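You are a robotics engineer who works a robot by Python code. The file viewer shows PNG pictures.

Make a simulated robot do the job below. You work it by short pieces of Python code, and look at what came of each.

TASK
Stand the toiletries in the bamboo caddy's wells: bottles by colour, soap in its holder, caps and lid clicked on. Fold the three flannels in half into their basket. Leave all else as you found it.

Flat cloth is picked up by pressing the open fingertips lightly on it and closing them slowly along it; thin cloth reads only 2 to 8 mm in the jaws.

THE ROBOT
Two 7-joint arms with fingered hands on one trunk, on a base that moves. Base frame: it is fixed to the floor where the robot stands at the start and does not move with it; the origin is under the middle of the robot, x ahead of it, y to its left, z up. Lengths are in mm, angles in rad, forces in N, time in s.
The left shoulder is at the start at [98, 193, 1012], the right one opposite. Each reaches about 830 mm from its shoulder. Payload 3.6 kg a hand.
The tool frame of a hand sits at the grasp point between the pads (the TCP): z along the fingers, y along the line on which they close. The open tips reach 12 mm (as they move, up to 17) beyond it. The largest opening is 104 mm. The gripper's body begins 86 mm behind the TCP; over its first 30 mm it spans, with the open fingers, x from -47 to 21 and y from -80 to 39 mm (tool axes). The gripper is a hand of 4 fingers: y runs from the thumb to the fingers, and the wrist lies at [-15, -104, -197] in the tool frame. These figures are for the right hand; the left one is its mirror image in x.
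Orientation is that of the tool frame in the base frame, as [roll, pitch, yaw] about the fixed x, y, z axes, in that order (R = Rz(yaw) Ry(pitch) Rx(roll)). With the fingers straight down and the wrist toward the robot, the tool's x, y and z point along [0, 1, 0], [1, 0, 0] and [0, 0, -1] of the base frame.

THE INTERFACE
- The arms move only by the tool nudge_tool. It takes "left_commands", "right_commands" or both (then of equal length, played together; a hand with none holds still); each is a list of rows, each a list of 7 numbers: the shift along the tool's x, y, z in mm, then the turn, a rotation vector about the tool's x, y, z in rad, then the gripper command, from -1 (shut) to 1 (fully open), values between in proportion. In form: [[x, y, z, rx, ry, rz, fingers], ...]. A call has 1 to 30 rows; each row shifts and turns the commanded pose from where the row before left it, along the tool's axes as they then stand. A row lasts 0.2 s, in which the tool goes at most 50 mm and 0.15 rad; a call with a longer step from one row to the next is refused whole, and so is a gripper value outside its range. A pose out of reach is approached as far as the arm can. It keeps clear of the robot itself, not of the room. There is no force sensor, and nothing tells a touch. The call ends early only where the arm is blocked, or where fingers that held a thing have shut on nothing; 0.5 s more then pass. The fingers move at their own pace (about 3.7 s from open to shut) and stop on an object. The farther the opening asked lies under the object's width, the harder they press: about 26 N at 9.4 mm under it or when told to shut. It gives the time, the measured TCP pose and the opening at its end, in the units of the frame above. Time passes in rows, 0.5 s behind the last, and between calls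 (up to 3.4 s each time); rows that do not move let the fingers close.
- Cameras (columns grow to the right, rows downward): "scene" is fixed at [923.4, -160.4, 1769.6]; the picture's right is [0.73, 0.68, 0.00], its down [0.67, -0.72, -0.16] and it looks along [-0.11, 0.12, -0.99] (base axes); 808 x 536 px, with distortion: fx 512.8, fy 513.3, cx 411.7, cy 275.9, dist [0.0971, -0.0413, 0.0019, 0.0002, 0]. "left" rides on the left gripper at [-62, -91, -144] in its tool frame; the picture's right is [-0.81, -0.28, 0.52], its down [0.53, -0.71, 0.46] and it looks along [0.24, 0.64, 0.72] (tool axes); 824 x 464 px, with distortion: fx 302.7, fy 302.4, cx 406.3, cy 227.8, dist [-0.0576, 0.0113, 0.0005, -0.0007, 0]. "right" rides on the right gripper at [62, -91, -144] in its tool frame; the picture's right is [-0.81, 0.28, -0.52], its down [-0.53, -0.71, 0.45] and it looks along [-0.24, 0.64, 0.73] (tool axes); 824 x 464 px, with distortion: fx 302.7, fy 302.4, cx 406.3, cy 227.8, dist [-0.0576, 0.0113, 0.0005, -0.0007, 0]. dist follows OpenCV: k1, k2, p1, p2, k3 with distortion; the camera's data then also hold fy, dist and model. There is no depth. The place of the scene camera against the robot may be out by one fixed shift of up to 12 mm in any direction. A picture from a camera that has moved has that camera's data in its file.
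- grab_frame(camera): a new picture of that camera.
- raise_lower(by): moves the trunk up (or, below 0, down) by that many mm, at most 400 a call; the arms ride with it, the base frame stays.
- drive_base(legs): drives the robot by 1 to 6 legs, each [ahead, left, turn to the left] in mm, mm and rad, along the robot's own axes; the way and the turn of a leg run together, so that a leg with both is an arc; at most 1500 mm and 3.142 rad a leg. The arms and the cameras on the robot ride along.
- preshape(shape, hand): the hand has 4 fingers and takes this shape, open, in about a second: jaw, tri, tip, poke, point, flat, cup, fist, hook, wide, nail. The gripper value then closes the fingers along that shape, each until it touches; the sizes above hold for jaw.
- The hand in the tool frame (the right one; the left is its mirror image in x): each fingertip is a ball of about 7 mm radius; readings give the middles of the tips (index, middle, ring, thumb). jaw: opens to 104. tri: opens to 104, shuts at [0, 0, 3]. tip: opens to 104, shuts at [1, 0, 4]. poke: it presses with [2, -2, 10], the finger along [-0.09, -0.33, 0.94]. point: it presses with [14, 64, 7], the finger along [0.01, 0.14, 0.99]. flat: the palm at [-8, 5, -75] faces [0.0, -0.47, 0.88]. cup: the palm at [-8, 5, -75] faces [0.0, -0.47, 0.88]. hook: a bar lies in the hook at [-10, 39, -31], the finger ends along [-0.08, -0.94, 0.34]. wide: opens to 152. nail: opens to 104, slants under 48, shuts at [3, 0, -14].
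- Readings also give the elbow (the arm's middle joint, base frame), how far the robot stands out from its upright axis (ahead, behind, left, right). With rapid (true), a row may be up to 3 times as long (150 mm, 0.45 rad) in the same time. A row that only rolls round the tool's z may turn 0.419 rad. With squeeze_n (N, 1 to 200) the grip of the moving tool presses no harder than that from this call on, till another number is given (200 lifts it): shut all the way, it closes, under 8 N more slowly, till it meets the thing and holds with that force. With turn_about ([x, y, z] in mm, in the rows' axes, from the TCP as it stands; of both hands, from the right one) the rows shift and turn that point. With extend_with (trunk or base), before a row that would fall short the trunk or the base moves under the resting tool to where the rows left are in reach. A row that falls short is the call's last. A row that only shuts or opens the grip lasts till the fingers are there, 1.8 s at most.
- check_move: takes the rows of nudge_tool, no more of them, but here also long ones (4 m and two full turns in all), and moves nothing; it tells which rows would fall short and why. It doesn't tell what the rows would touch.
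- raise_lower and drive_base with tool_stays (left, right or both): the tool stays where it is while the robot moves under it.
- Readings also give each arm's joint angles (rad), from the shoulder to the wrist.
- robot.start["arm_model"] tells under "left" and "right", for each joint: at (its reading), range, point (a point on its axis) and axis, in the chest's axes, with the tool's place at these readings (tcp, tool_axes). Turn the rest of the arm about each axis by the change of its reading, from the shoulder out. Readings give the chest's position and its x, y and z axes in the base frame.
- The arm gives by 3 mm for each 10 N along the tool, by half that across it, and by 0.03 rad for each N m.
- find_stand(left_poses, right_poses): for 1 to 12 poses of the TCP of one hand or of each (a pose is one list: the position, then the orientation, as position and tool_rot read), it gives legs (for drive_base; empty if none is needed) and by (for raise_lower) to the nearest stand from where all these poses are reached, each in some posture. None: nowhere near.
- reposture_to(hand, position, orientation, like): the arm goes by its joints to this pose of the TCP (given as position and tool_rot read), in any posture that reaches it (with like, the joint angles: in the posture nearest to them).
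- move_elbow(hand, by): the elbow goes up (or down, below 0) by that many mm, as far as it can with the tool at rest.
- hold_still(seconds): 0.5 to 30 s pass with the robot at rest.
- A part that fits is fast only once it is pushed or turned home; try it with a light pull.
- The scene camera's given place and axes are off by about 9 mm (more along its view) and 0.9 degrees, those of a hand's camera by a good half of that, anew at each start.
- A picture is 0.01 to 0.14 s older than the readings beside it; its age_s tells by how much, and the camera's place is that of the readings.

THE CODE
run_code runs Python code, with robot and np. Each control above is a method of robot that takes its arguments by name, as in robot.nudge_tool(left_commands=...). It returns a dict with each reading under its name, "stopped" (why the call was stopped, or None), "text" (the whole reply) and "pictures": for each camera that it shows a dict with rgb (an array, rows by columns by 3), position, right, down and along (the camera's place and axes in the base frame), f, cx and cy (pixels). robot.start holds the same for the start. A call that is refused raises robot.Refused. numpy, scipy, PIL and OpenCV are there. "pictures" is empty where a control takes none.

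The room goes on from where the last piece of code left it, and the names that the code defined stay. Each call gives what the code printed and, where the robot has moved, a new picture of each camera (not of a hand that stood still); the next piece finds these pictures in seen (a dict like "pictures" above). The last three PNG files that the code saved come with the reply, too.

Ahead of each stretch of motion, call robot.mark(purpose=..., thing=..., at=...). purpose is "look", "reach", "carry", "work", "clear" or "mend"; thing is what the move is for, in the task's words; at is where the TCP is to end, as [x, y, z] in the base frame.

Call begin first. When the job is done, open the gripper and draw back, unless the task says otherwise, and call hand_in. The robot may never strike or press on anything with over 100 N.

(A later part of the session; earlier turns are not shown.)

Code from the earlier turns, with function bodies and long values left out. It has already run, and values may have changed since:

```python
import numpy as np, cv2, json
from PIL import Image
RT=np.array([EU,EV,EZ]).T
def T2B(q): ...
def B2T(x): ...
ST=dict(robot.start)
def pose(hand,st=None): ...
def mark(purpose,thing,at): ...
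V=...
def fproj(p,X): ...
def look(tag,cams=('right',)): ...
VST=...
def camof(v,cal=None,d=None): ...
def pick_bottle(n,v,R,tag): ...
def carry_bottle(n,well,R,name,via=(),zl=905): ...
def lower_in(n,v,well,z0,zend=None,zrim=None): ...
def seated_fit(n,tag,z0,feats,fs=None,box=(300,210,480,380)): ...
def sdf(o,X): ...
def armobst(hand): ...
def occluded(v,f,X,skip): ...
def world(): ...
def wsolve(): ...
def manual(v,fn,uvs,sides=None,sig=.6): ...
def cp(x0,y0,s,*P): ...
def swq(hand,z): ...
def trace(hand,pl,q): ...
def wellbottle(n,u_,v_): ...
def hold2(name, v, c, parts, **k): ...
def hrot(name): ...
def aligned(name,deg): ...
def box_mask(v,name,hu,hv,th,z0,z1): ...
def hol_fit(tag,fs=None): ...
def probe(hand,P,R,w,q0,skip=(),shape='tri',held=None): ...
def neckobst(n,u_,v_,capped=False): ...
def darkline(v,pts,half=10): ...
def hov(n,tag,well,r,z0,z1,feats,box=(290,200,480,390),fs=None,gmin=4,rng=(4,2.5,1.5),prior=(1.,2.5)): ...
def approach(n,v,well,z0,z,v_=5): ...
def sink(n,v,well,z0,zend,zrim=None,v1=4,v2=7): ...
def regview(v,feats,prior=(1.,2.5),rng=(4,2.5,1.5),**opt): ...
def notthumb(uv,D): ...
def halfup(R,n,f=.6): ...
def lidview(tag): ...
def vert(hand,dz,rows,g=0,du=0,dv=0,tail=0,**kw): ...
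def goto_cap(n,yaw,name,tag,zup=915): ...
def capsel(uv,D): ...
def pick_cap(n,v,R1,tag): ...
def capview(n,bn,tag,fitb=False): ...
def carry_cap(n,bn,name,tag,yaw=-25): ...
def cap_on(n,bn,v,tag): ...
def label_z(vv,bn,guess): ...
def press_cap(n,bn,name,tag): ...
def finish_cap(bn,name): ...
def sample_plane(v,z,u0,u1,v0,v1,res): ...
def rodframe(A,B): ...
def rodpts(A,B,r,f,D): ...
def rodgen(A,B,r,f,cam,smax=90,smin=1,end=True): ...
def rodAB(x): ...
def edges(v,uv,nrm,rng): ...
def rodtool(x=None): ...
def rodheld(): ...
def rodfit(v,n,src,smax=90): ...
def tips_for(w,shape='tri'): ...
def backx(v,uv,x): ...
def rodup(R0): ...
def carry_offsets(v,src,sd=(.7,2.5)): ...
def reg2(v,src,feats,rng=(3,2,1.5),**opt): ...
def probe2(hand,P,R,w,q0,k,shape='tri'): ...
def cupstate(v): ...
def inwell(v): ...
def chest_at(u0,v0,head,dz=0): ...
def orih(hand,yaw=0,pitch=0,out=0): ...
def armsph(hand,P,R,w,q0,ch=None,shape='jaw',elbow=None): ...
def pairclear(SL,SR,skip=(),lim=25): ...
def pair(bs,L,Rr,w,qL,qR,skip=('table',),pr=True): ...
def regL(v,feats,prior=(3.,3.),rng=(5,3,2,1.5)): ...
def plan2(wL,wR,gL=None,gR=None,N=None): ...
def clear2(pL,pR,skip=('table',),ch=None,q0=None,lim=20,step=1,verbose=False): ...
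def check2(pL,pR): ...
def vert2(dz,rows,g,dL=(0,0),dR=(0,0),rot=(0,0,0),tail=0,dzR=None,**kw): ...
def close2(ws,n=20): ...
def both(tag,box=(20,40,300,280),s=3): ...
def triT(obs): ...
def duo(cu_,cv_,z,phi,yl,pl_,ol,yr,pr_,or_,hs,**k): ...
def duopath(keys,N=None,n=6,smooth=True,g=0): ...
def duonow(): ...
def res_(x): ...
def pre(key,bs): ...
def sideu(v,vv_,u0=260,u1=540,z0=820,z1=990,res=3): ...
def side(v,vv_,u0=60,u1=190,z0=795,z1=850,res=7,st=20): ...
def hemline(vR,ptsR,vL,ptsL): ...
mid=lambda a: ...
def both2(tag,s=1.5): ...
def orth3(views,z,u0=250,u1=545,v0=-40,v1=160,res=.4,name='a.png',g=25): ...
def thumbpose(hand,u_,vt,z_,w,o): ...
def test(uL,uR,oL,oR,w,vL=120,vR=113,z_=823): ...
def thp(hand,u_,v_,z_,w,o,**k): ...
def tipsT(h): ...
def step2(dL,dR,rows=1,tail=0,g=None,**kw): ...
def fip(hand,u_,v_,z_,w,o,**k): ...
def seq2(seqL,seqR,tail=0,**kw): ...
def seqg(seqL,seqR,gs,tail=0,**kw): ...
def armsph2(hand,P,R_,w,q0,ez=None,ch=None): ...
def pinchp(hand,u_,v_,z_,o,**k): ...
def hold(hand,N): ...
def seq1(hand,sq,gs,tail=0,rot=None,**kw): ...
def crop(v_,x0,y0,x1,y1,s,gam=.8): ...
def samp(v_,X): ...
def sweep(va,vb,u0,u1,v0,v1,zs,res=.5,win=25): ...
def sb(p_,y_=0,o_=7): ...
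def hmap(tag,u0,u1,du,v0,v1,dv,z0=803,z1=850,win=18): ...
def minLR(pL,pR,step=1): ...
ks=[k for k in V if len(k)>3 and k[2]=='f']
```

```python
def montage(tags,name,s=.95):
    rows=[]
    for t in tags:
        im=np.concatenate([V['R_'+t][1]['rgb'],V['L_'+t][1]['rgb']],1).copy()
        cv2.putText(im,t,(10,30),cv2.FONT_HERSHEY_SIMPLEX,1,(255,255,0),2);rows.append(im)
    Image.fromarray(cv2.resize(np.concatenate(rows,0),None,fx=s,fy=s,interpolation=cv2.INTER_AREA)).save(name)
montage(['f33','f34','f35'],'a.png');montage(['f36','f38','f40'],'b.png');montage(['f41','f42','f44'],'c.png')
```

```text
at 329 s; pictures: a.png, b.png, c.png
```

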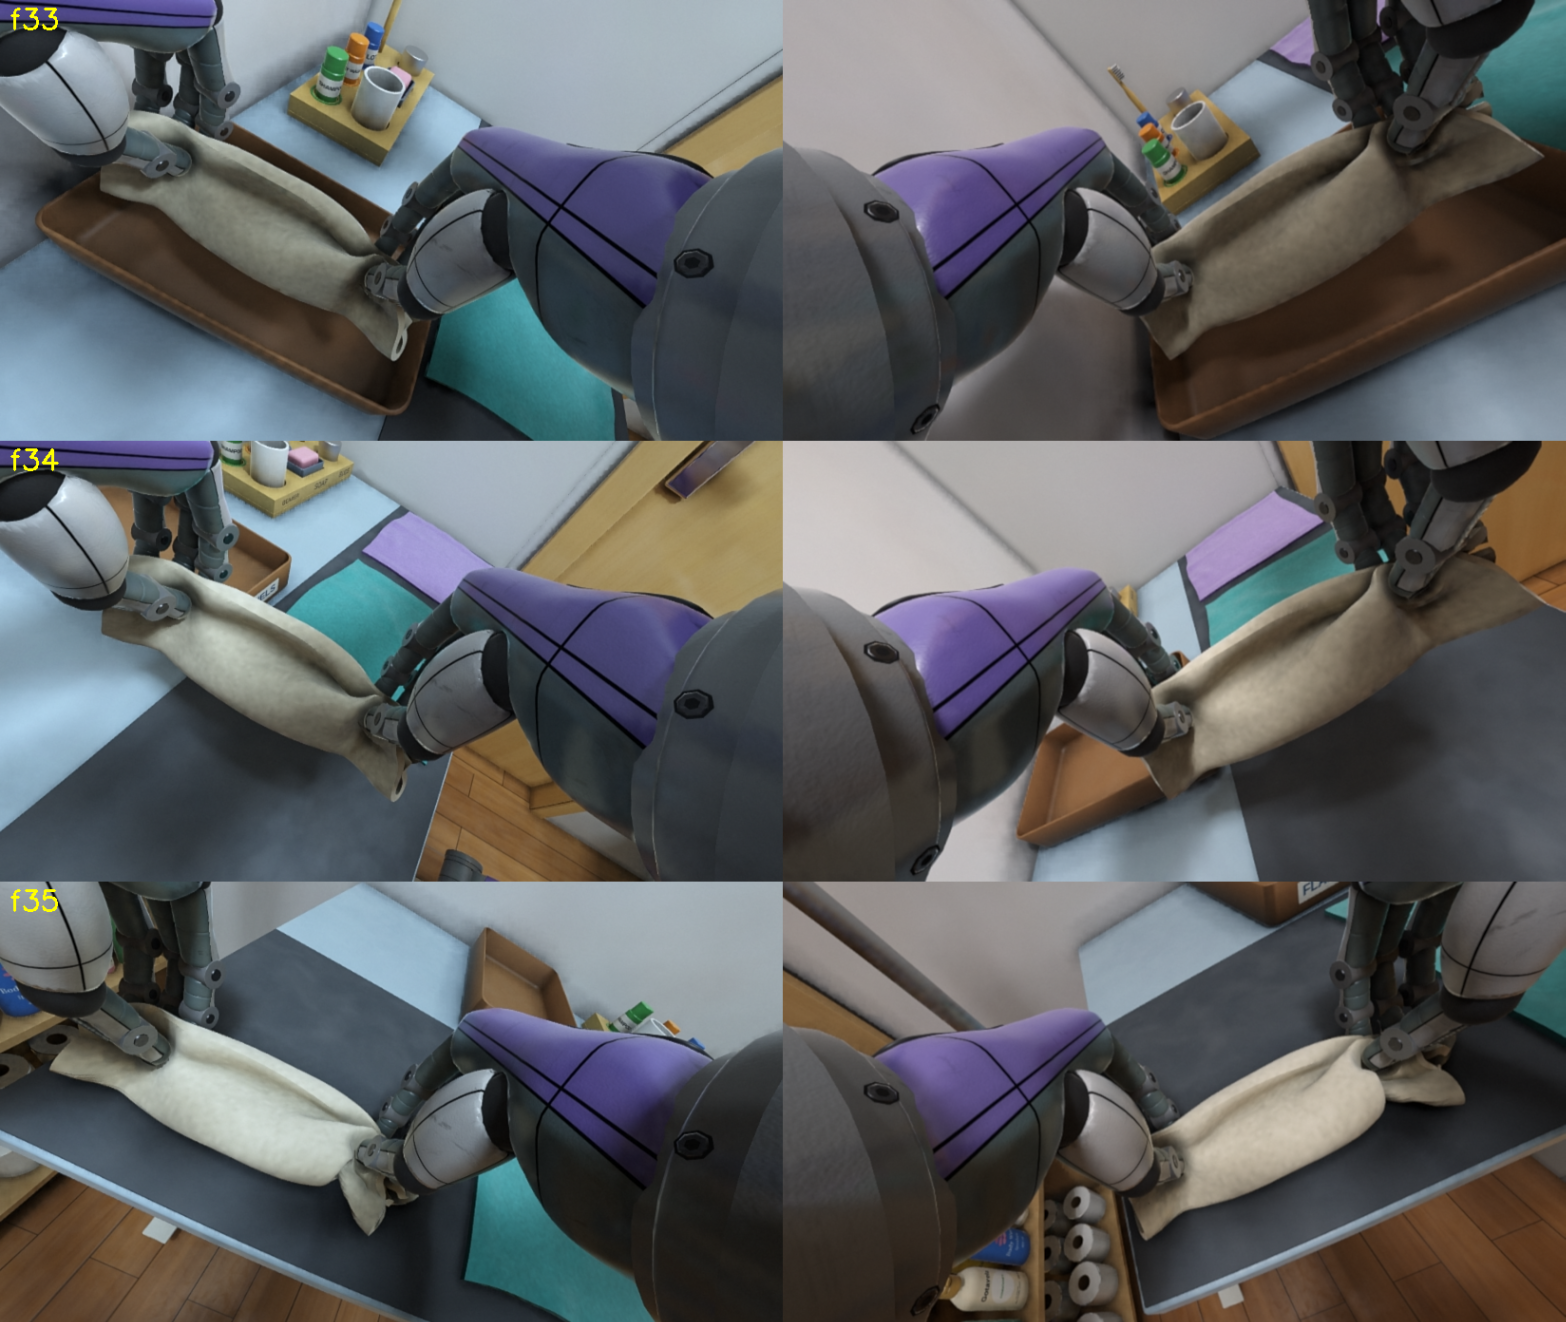

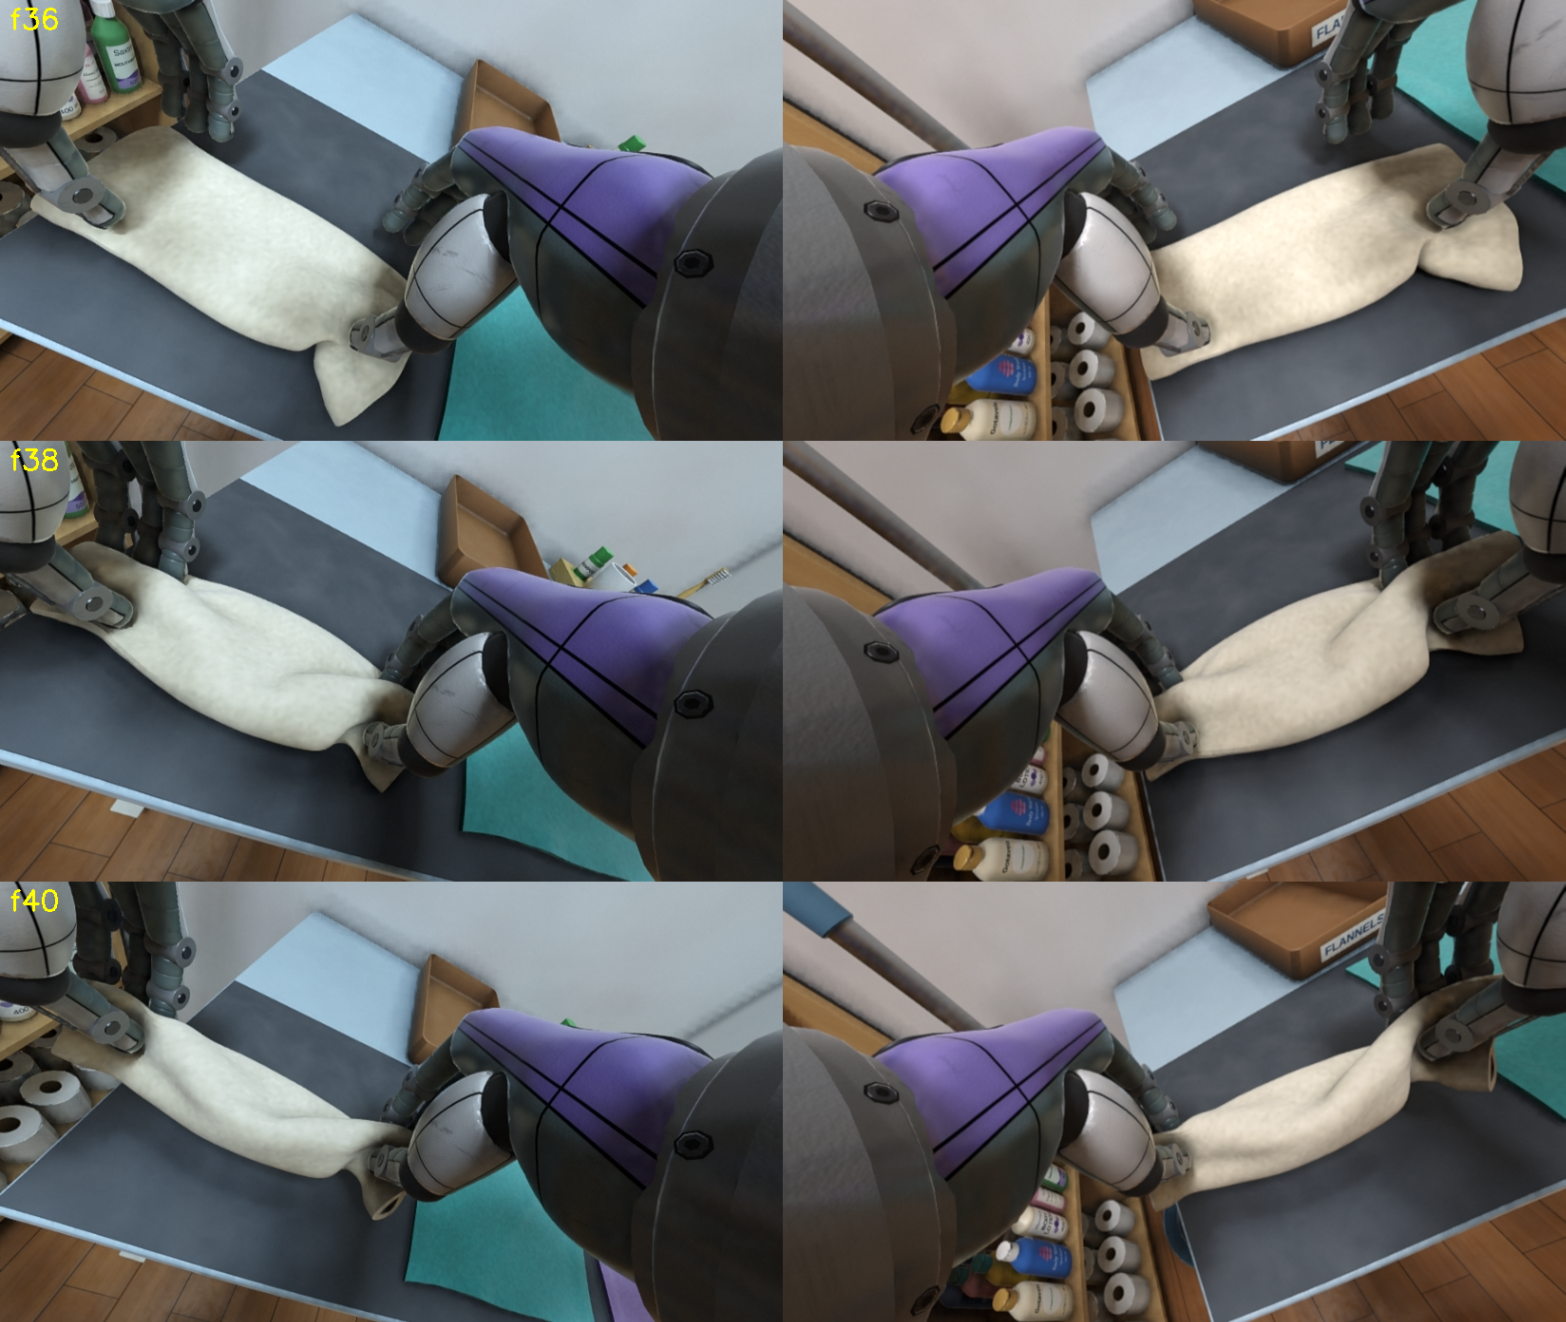

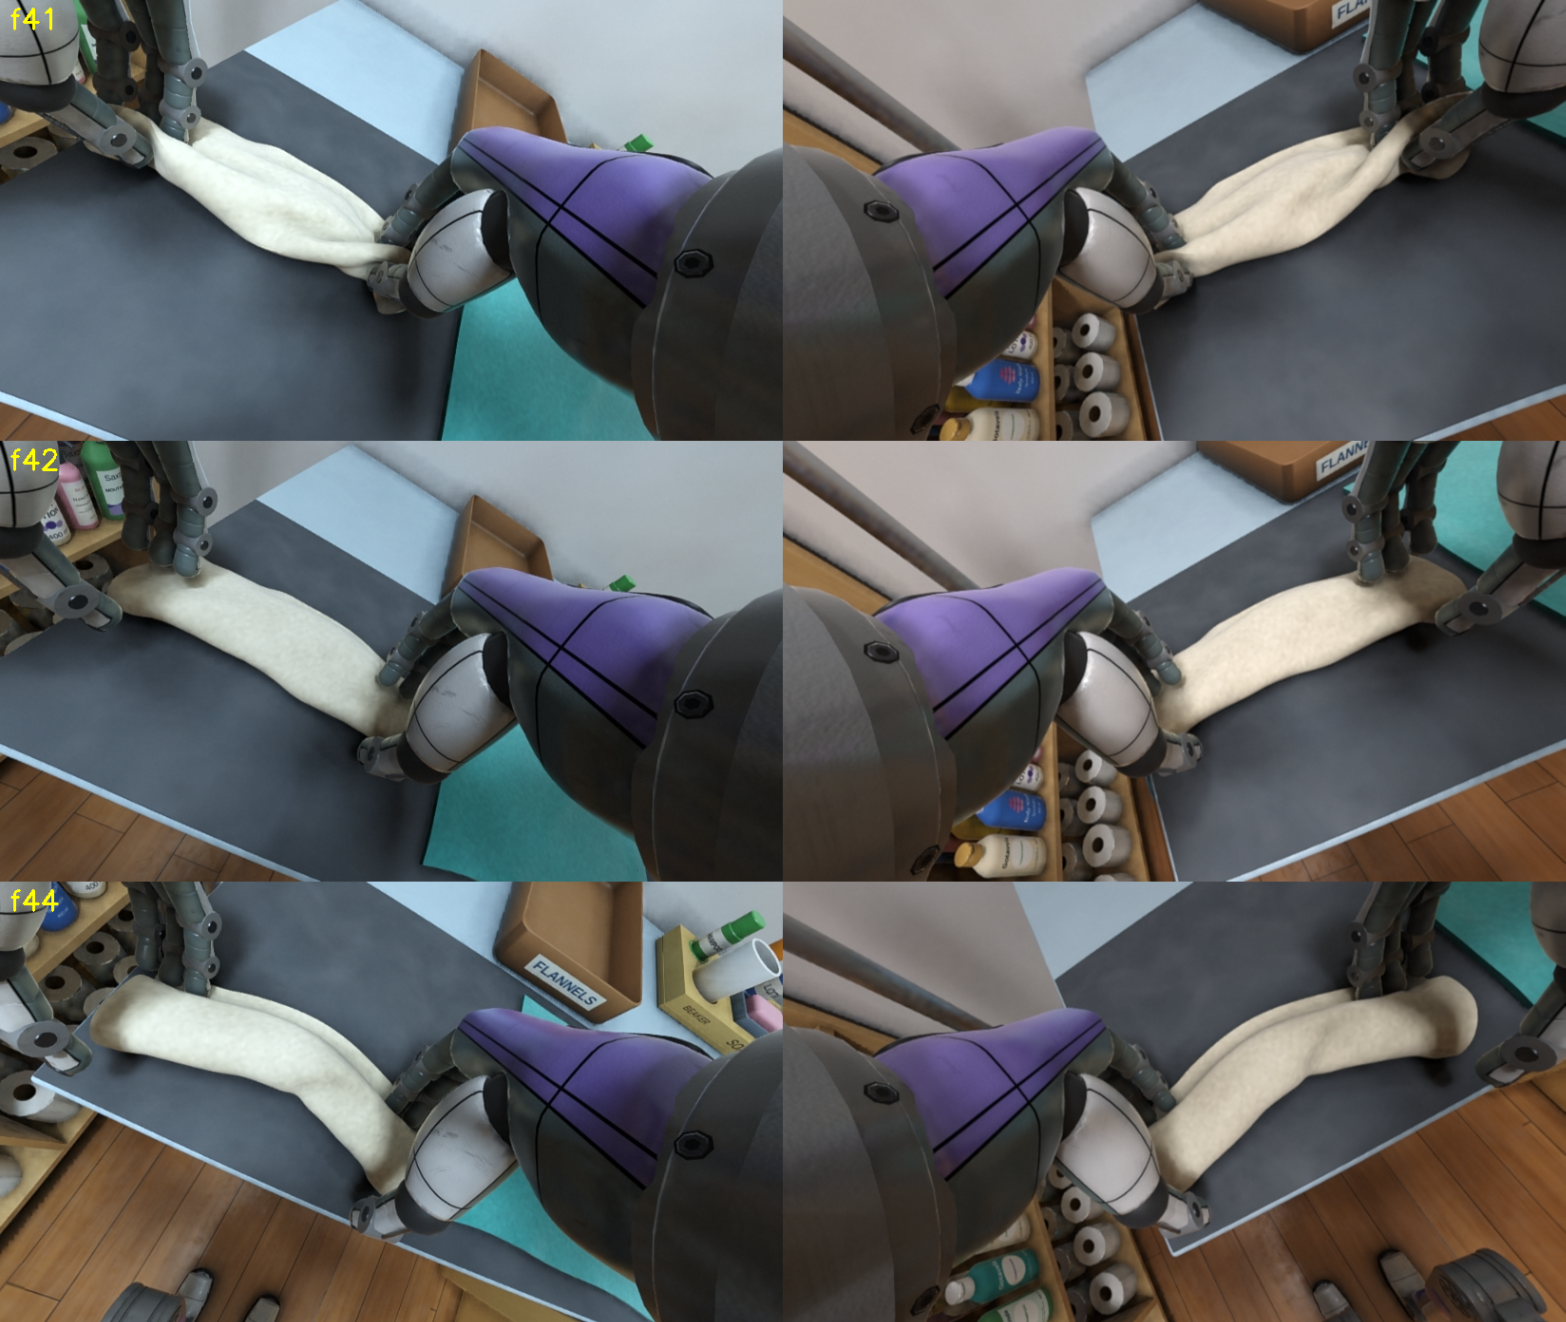

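```python
def cr(v_,cx,cy,r=60,s=6,gam=.6):
    x0=int(np.clip(cx-r,0,824-2*r));y0=int(np.clip(cy-r,0,464-2*r))
    a_=crop(v_,x0,y0,x0+2*r,y0+2*r,s,gam).copy();cv2.putText(a_,v_,(10,30),cv2.FONT_HERSHEY_SIMPLEX,1,(255,255,0),2);return a_
ims=[cr('R_f33',410,345,45,6),cr('R_f34',410,345,45,6),cr('R_f35',390,330,45,6)]
ims2=[cr('R_f40',400,320,45,6),cr('L_f40',730,180,45,6),cr('L_f35',680,200,45,6)]
Image.fromarray(np.concatenate([np.concatenate(ims,1),np.concatenate(ims2,1)],0)).save('a.png')
montage(['f17','f30','f32'],'b.png')
sc=V['S_g0'][1];px=fproj(camof('S_g0'),T2B(np.array([[0,240,810.]])))[0];print(px)
x,y=int(px[0]),int(px[1])
Image.fromarray(crop('S_g0',max(0,x-120),max(0,y-120),x+120,y+120,5,.9)).save('c.png')
```

```text
[417.73 109.82]
at 329 s; pictures: a.png, b.png, c.png
```

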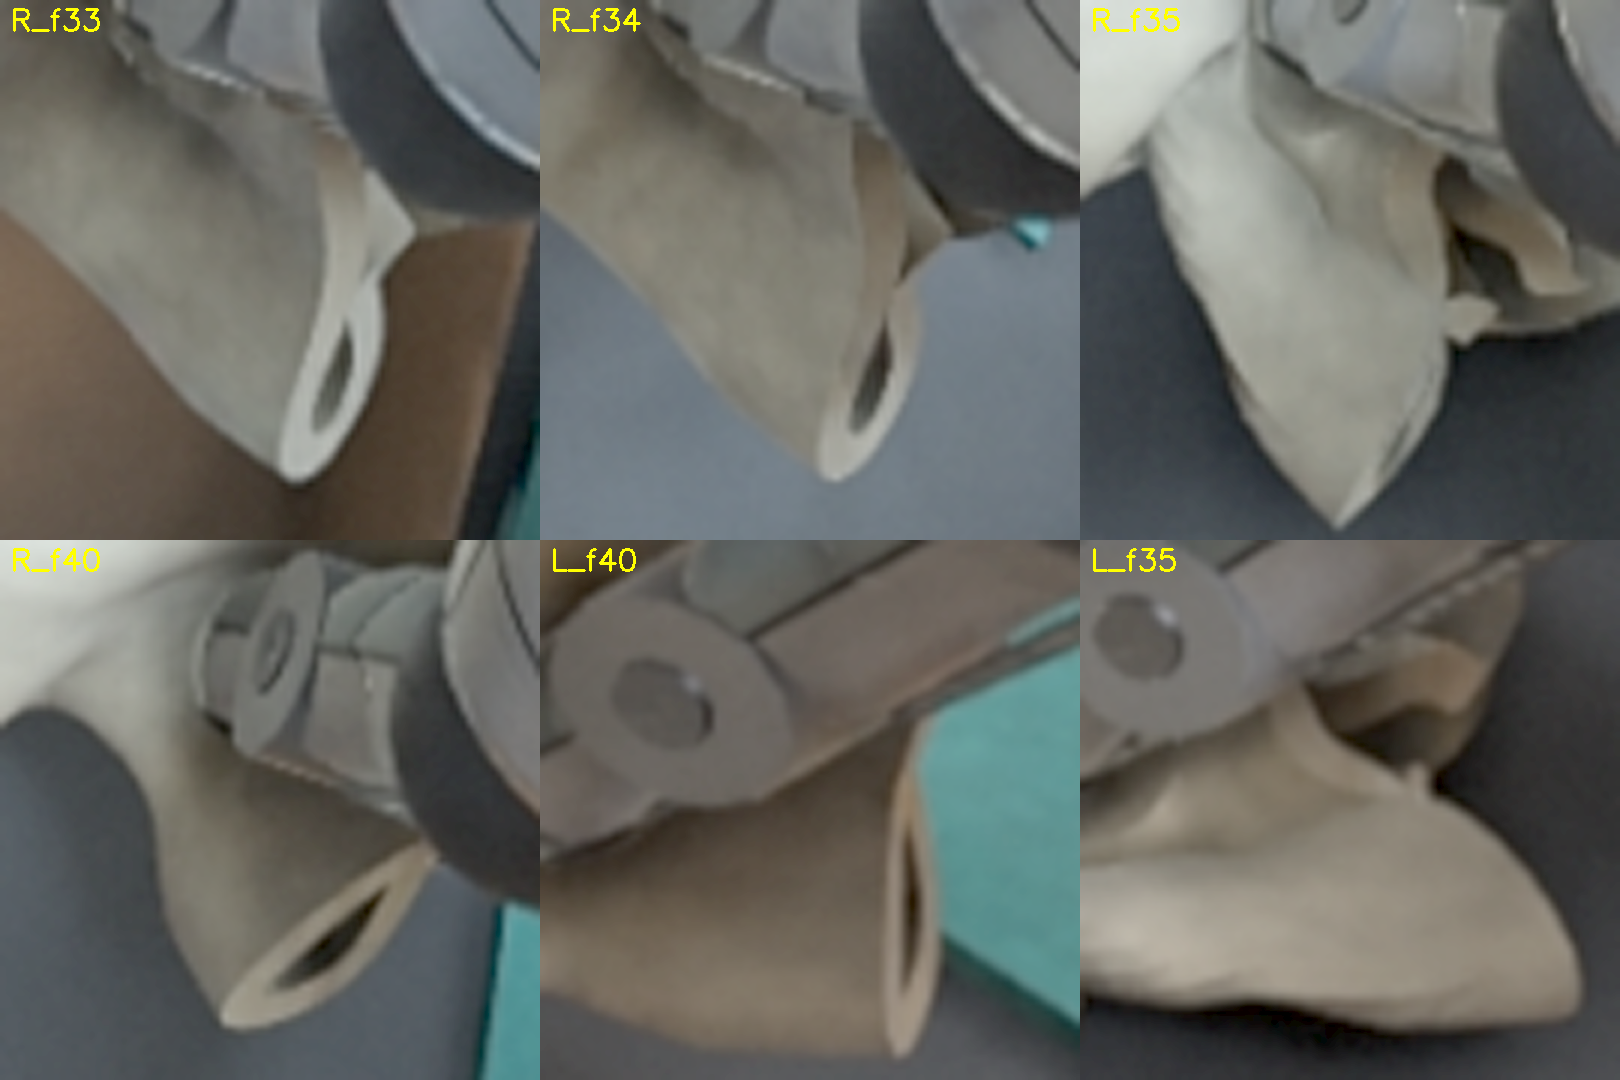

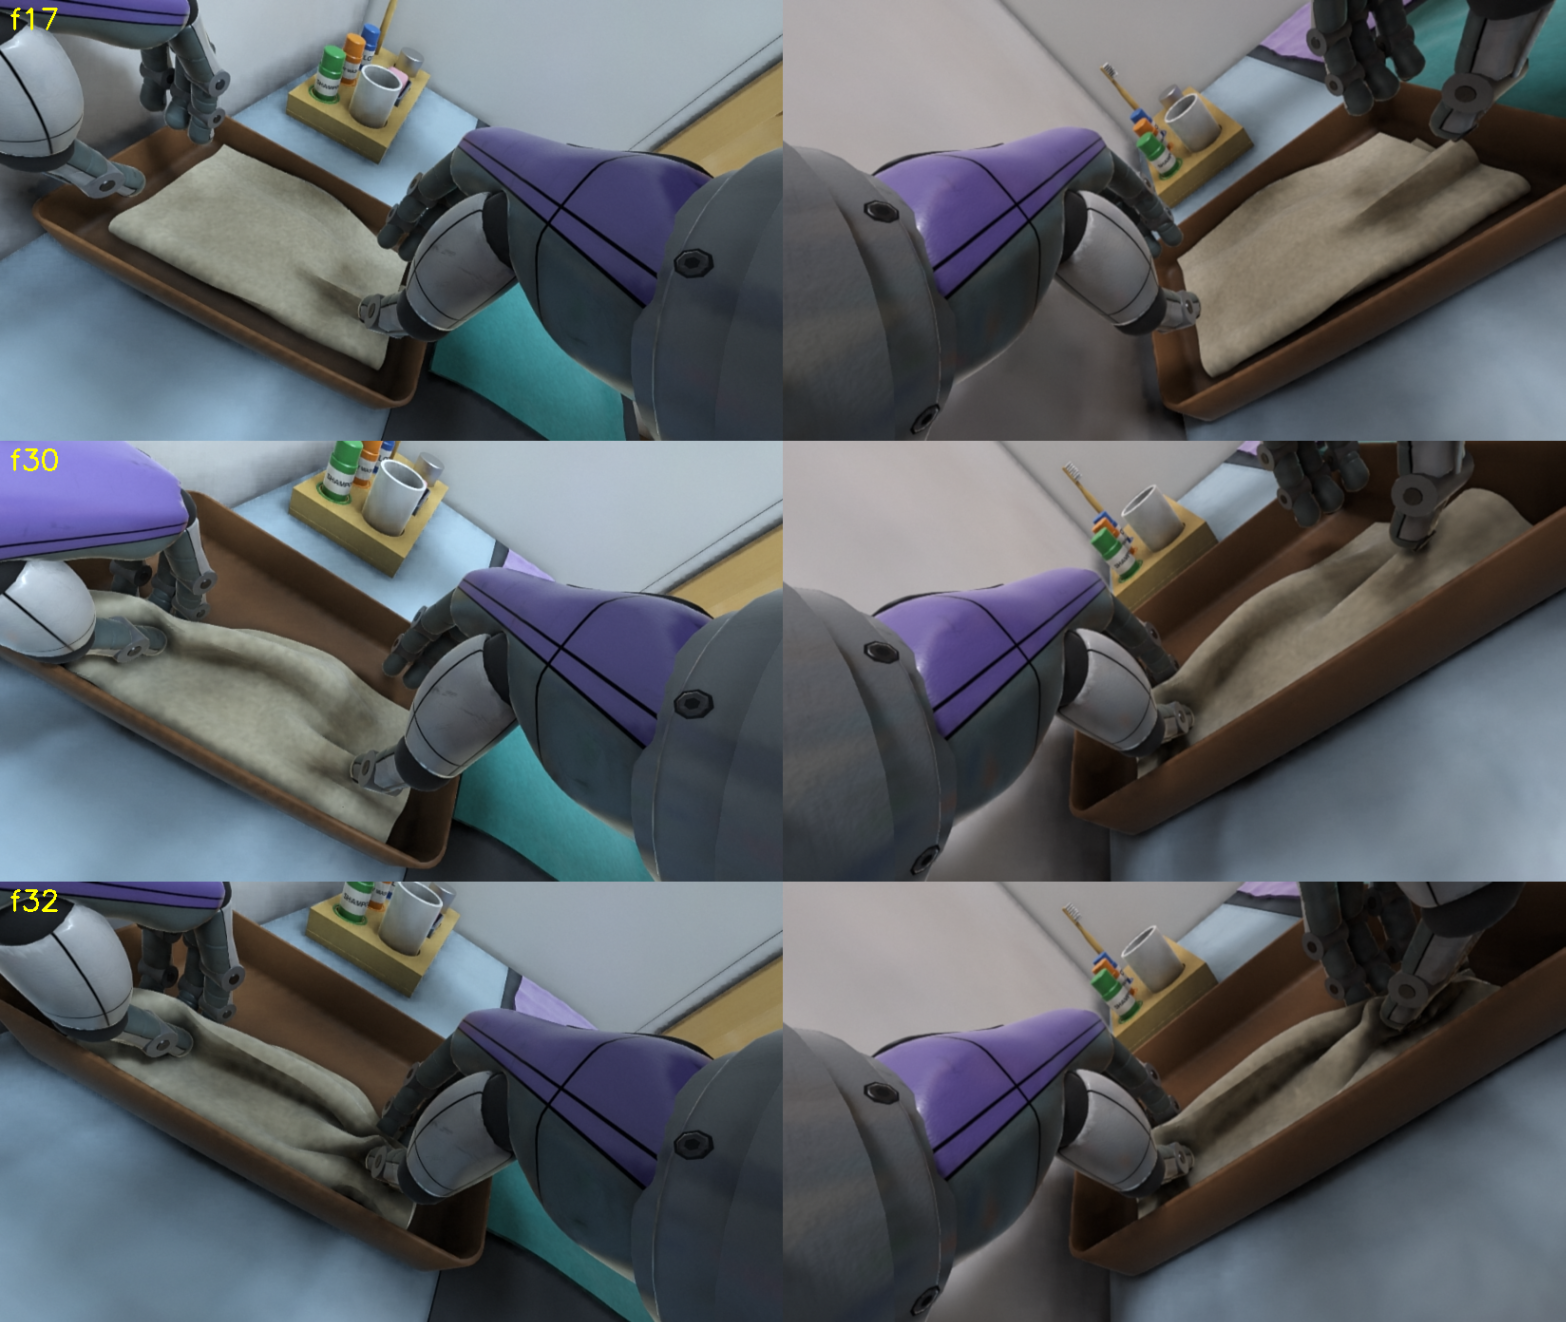

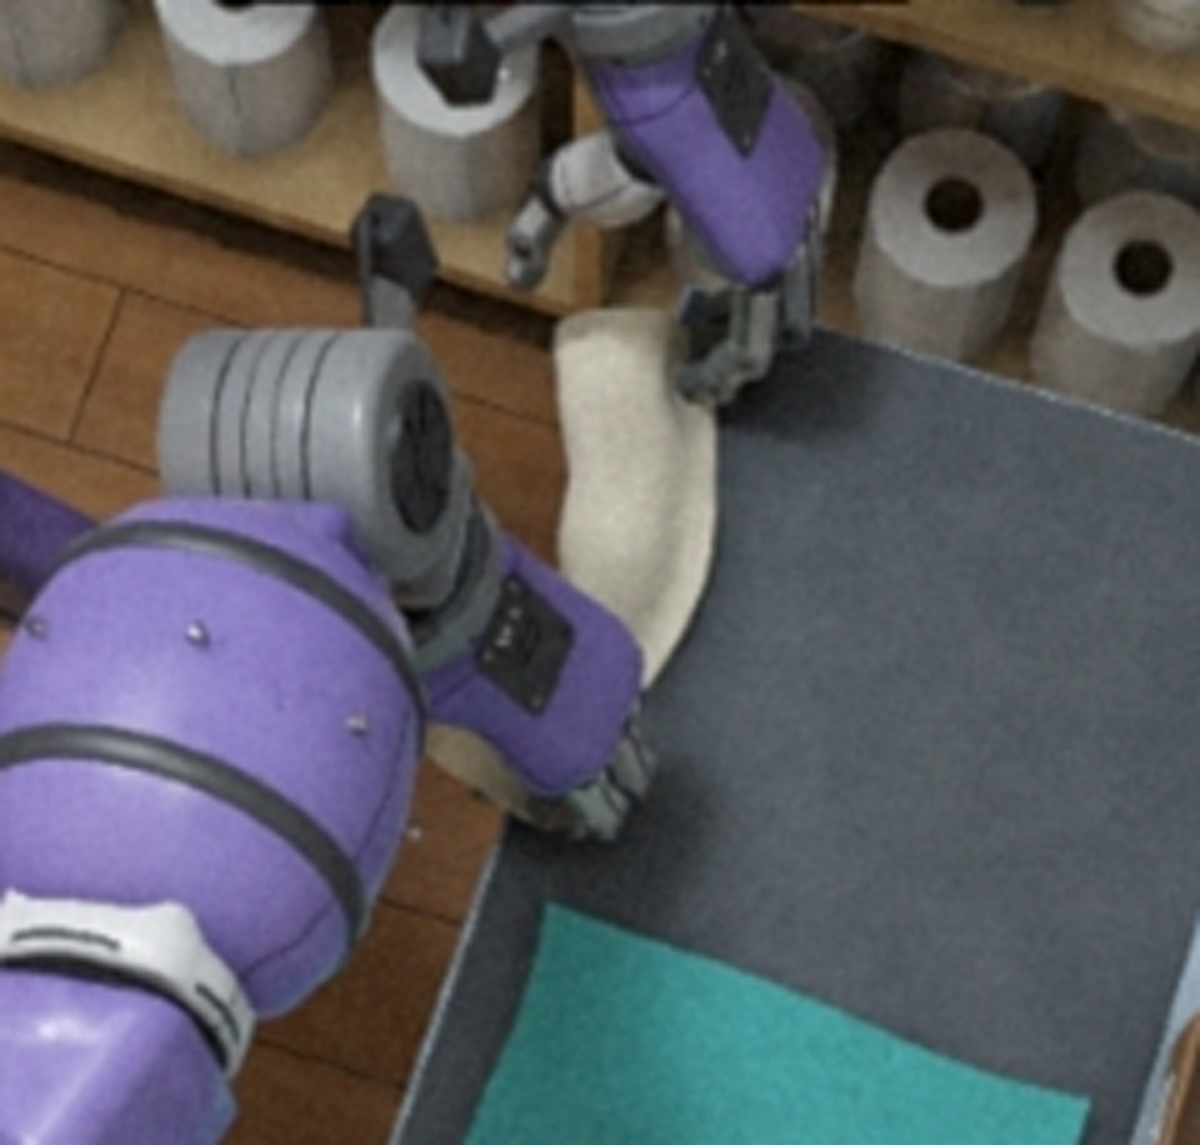

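```python
pR,_=pose('right')
mark('mend','cream flannel',(pR+RT@np.array([-6,-10,0.])).tolist())
seq2([(-2,.5,0)]*3,[(-1.7,-3.4,0)]*3,tail=1)
print(tipsT('left'));print(tipsT('right'))
both2('g1')
```

```text
left asked [-6.   1.5  0. ] went [-6.4  1.9  0.5] thumb [-66.1, 324.6, 840.5] w 61.7 None
right asked [ -5.1 -10.2   0. ] went [-5.2 -9.5 -0.6] thumb [-66.5, 153.6, 838.8] w 59.0 None
[[  4.2 314.6 814.3]
 [  5.8 331.7 811.7]
 [  7.9 348.7 812.9]
 [-66.1 324.6 840.5]]
[[  3.8 157.9 813.2]
 [  1.5 140.8 811.9]
 [  4.5 123.3 813.5]
 [-66.5 153.6 838.8]]
at 330 s; pictures: scene, right, left, a.png
```

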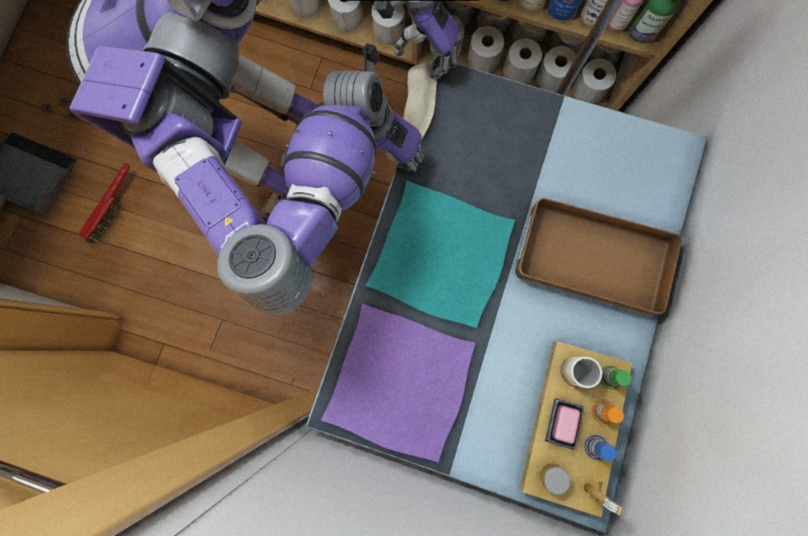

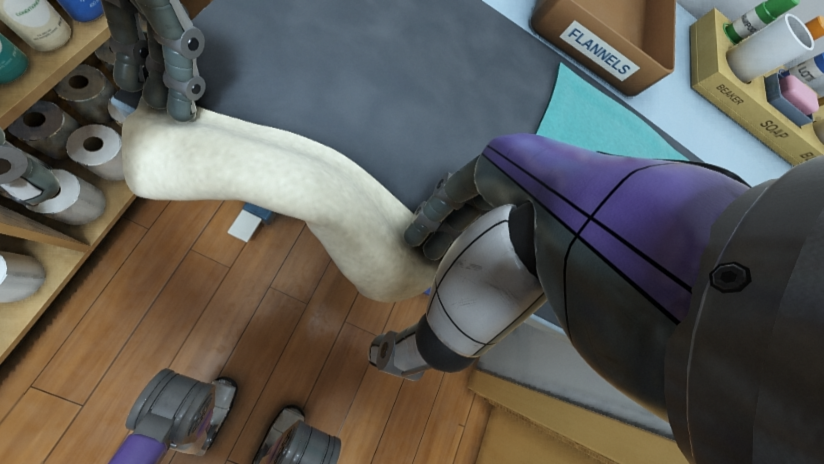

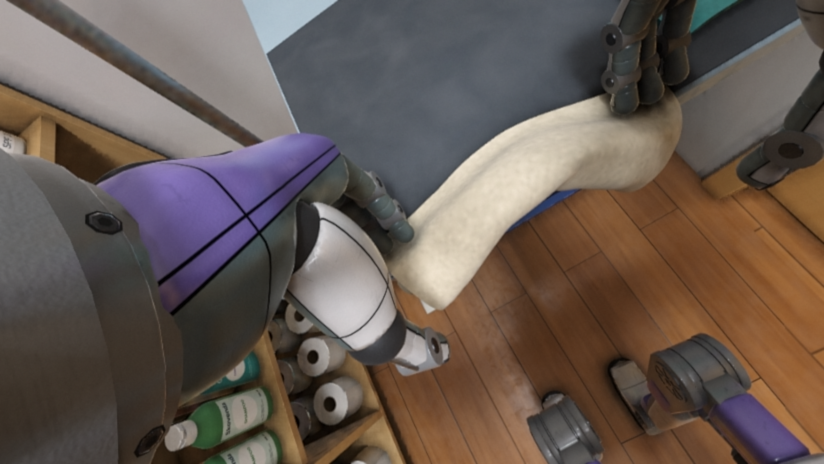

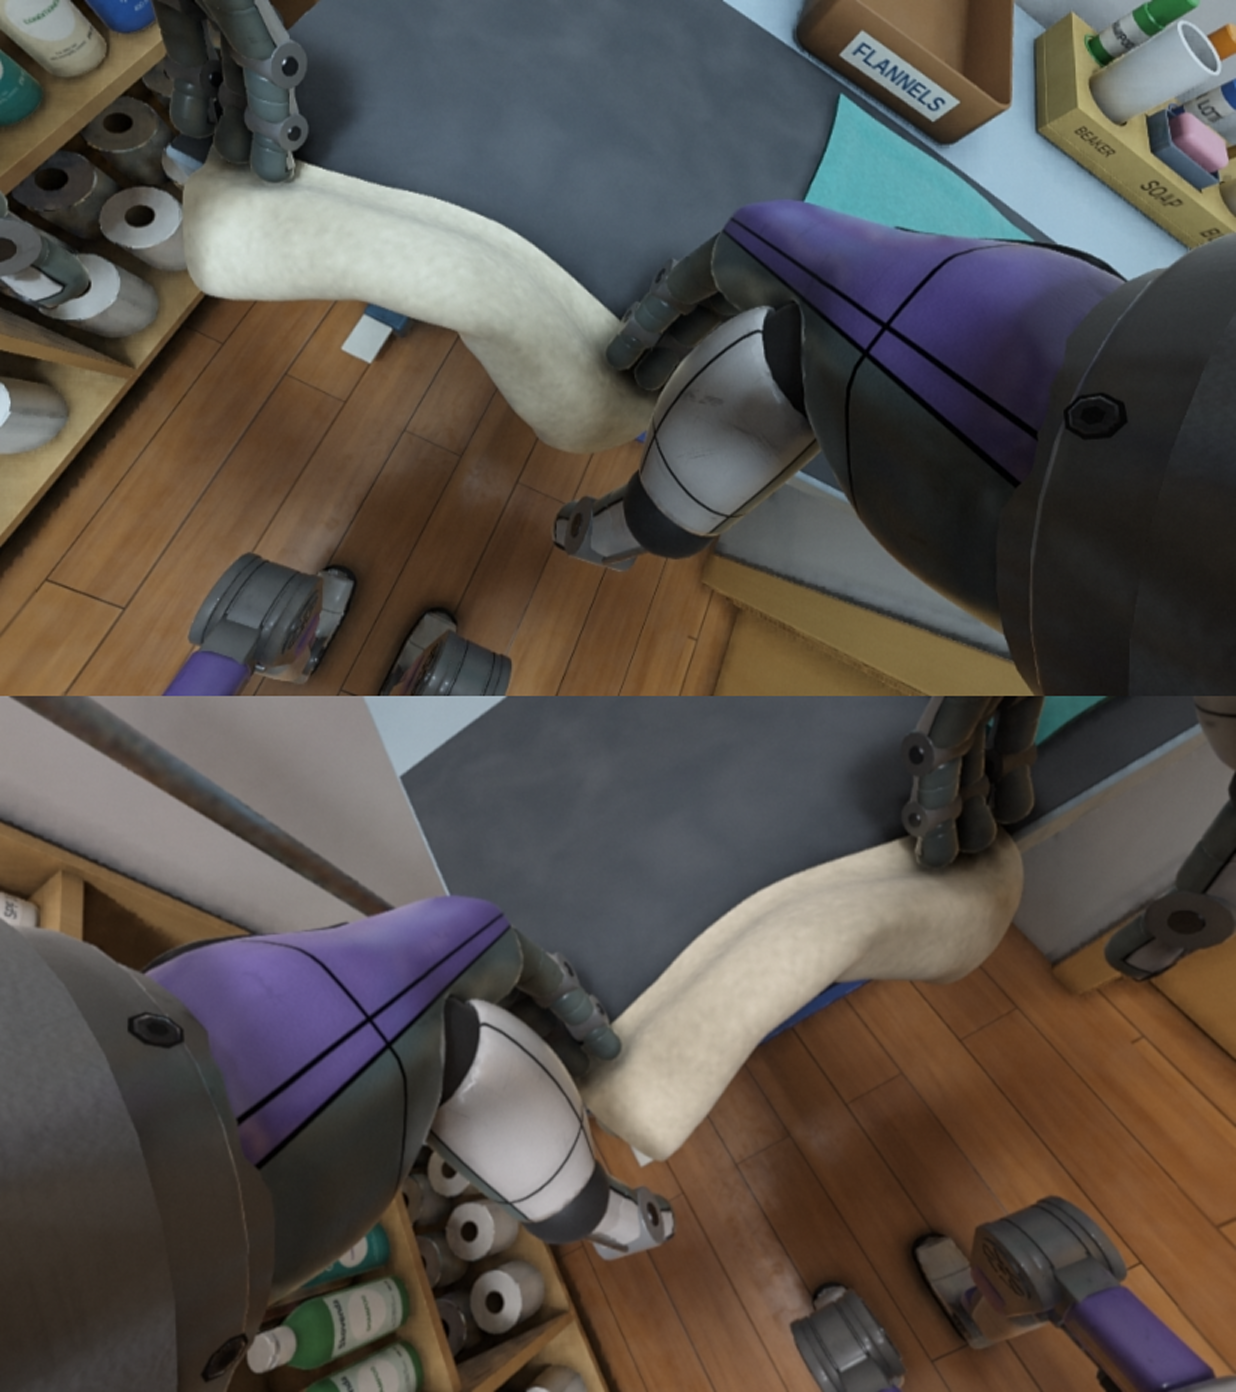

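```python
hmap('g1',-50,40,10,120,360,20,z0=760,z1=850,win=18)
orth3(['L_g1','R_g1'],808,-100,80,100,380,.35)
```

```text
360   340   320   300   280   260   240   220   200   180   160   140   120
 40  22/4 -37/5  42/4   1/3   0/3 -30/2  22/2 -19/3  31/3  -4/1 -10/3   1/6 -37/2
 30  -9/5  49/5  45/3  17/4   3/3 -16/1   5/2 -40/1  31/2 -15/2  37/3  24/3  17/1
 20 -34/3 -32/4 -36/3  -2/3  47/3  31/4  24/2 -25/1  34/2  32/1 -40/3  -2/1 -31/1
 10  43/2 -40/2  43/2 -11/3  32/4  -4/2  -1/3 -39/1  15/2 -10/2  43/3 -10/2 -18/1
  0   7/4  41/3   5/2 -21/2   4/3 -13/1 -39/4 -27/1 -10/2 -29/2 -33/2 -32/3 -27/2
-10 -10/4  27/4  -1/4  10/3 -40/3  46/3  -9/2  -3/3  31/3  -4/2   1/4 -29/3 -12/5
-20 -28/4  41/3  -1/4  11/2  13/3  40/4  38/3  44/3  42/2  28/4  35/5 -21/3  -9/4
-30  47/2  42/3 -27/6  44/4  44/2 -19/2 -30/3 -32/3 -22/2  -4/6 -29/4  31/3 -25/2
-40  13/3  33/5 -32/4  36/3   5/2  36/2   2/2  17/2  36/4  31/3 -19/2  -2/3 -39/0
-50 -28/5   3/0   4/4 -39/3  20/3 -27/4 -34/2  49/2 -17/3 -22/3  48/4 -40/1 -30/0
at 330 s; pictures: a.png
```

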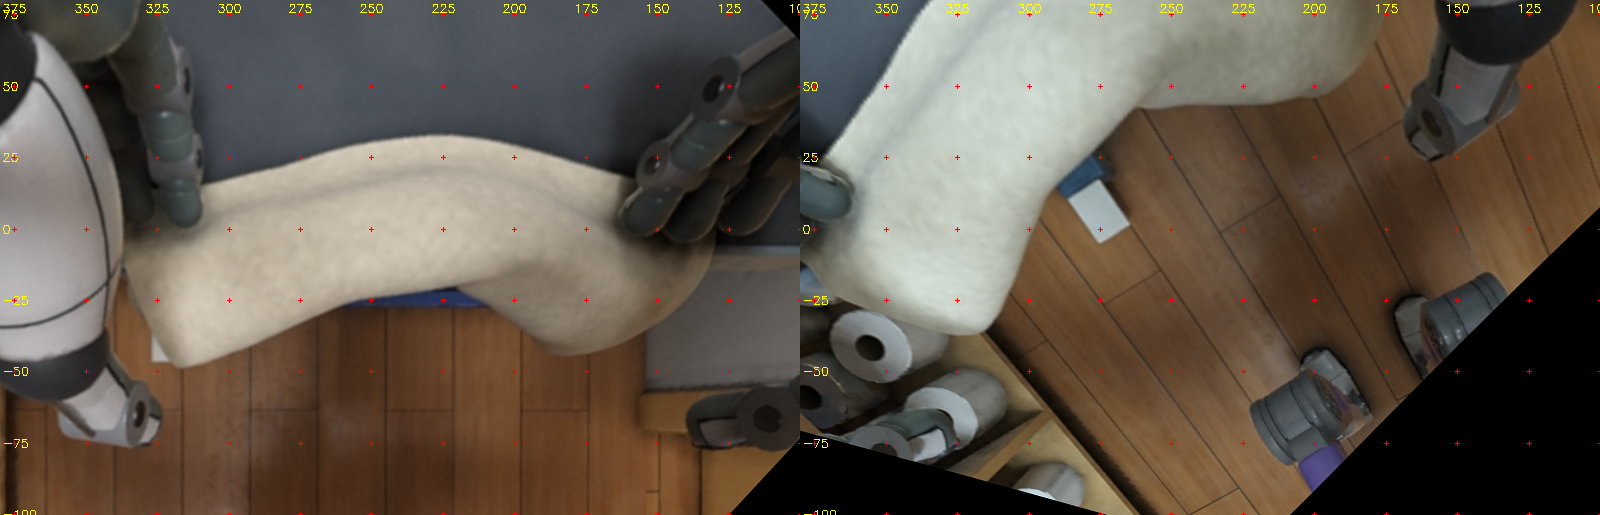

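```python
print(sorted(set(k[2:].rstrip('0123456789') for k in V)))
look('zz1',('left','right','scene'))
hmap('zz1',-50,40,10,120,360,20,z0=760,z1=850,win=18)
orth3(['L_zz1','R_zz1'],808,-100,80,100,380,.35)
```

```text
['', 'b', 'c', 'c5p', 'c5q', 'd', 'd5p', 'd5q', 'e', 'e5p', 'e5q', 'f', 'g', 'h', 'j', 'l', 'o', 's', 't', 'u', 'u5b']
      360   340   320   300   280   260   240   220   200   180   160   140   120
 40   3/4 -31/5  30/3   8/7   4/5  17/3   6/4  -9/8  -1/8  -2/6   2/7 -40/4  19/3
 30  -2/5  43/2  45/5   9/6  12/5  19/8  24/7   6/6   1/9   0/9 -24/4  47/3  45/3
 20 -28/4  21/5  38/3  10/7  16/9  20/9  34/9  14/5  10/7   6/8   1/5 -12/4   6/6
 10 -36/2  40/4  30/4  15/7  22/8  27/7  33/8  15/2  12/4   7/7   2/4  33/4  49/5
  0 -30/2   5/4  13/4  33/4  26/7  31/7  48/6  30/3  26/2  11/4   8/6 -24/6 -40/5
-10  34/2 -31/5   6/6  22/7  27/8  31/5  34/7  34/6  31/6  18/3   1/5  -2/3   8/5
-20  37/5  -6/4  16/7  19/5  26/7  18/7  29/8  30/5  27/6  21/6  13/5  30/3 -40/5
-30 -28/6   0/2   8/7  -9/6   6/7  22/6  31/7   6/5   1/7  -8/7   6/4 -15/3  25/4
-40  17/3   0/3 -23/5  -5/8   6/6   8/5 -26/6   6/7 -27/4  -9/4 -18/7 -17/4 -37/3
-50 -28/2 -15/3 -16/5 -38/6 -17/1 -37/5 -25/7   6/6 -20/5   5/3 -17/4   4/4  30/3
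at 330 s; pictures: a.png
```

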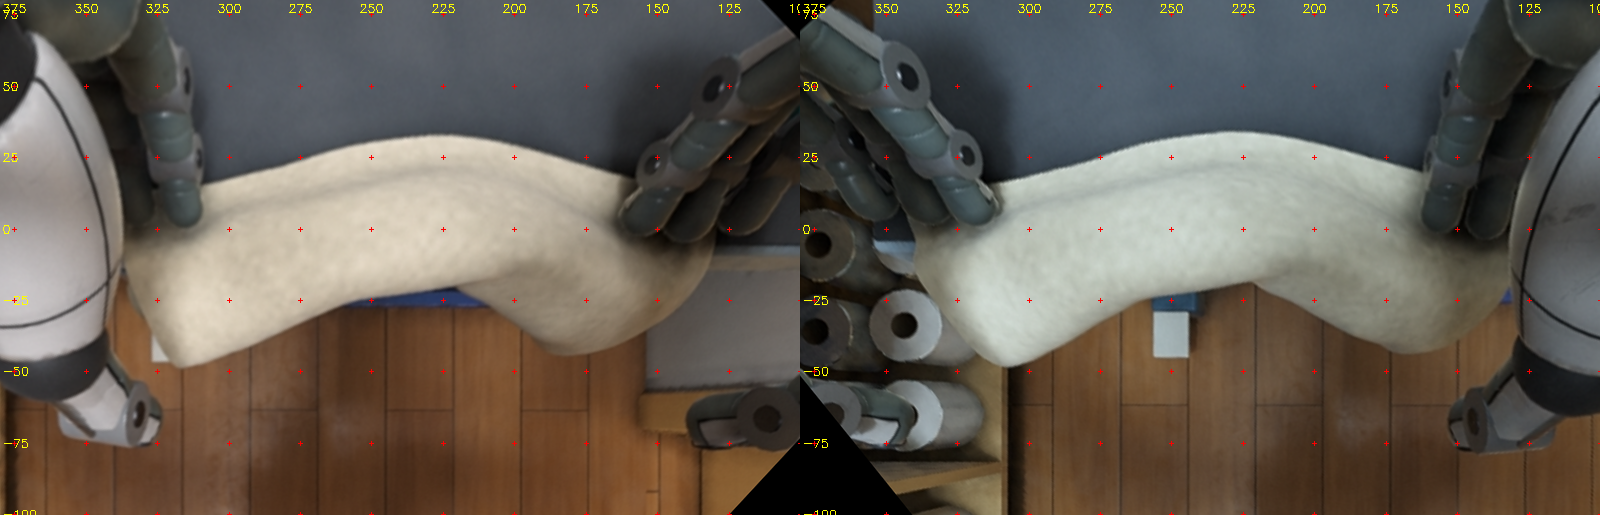

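```python
pR,_=pose('right')
mark('mend','cream flannel',(pR+RT@np.array([70,0,0.])).tolist())
sq=[(3,0,0),(5,0,0)]+[(8,0,0)]*7+[(6,0,0)]
seq2(sq,sq,tail=0)
print(tipsT('left'));print(tipsT('right'))
both2('zz2')
```

```text
left asked [70  0  0] went [68.7  0.  -0.7] thumb [2.6, 324.6, 840.0] w 61.5 None
right asked [70  0  0] went [69.2 -1.   0.4] thumb [2.6, 152.7, 839.3] w 60.2 None
[[ 72.9 314.7 813.4]
 [ 73.9 331.5 811.1]
 [ 76.5 348.8 812.1]
 [  2.6 324.6 840. ]]
[[ 72.9 156.8 813.5]
 [ 73.1 139.2 811.3]
 [ 72.6 122.6 814.2]
 [  2.6 152.7 839.3]]
at 333 s; pictures: scene, right, left, a.png
```

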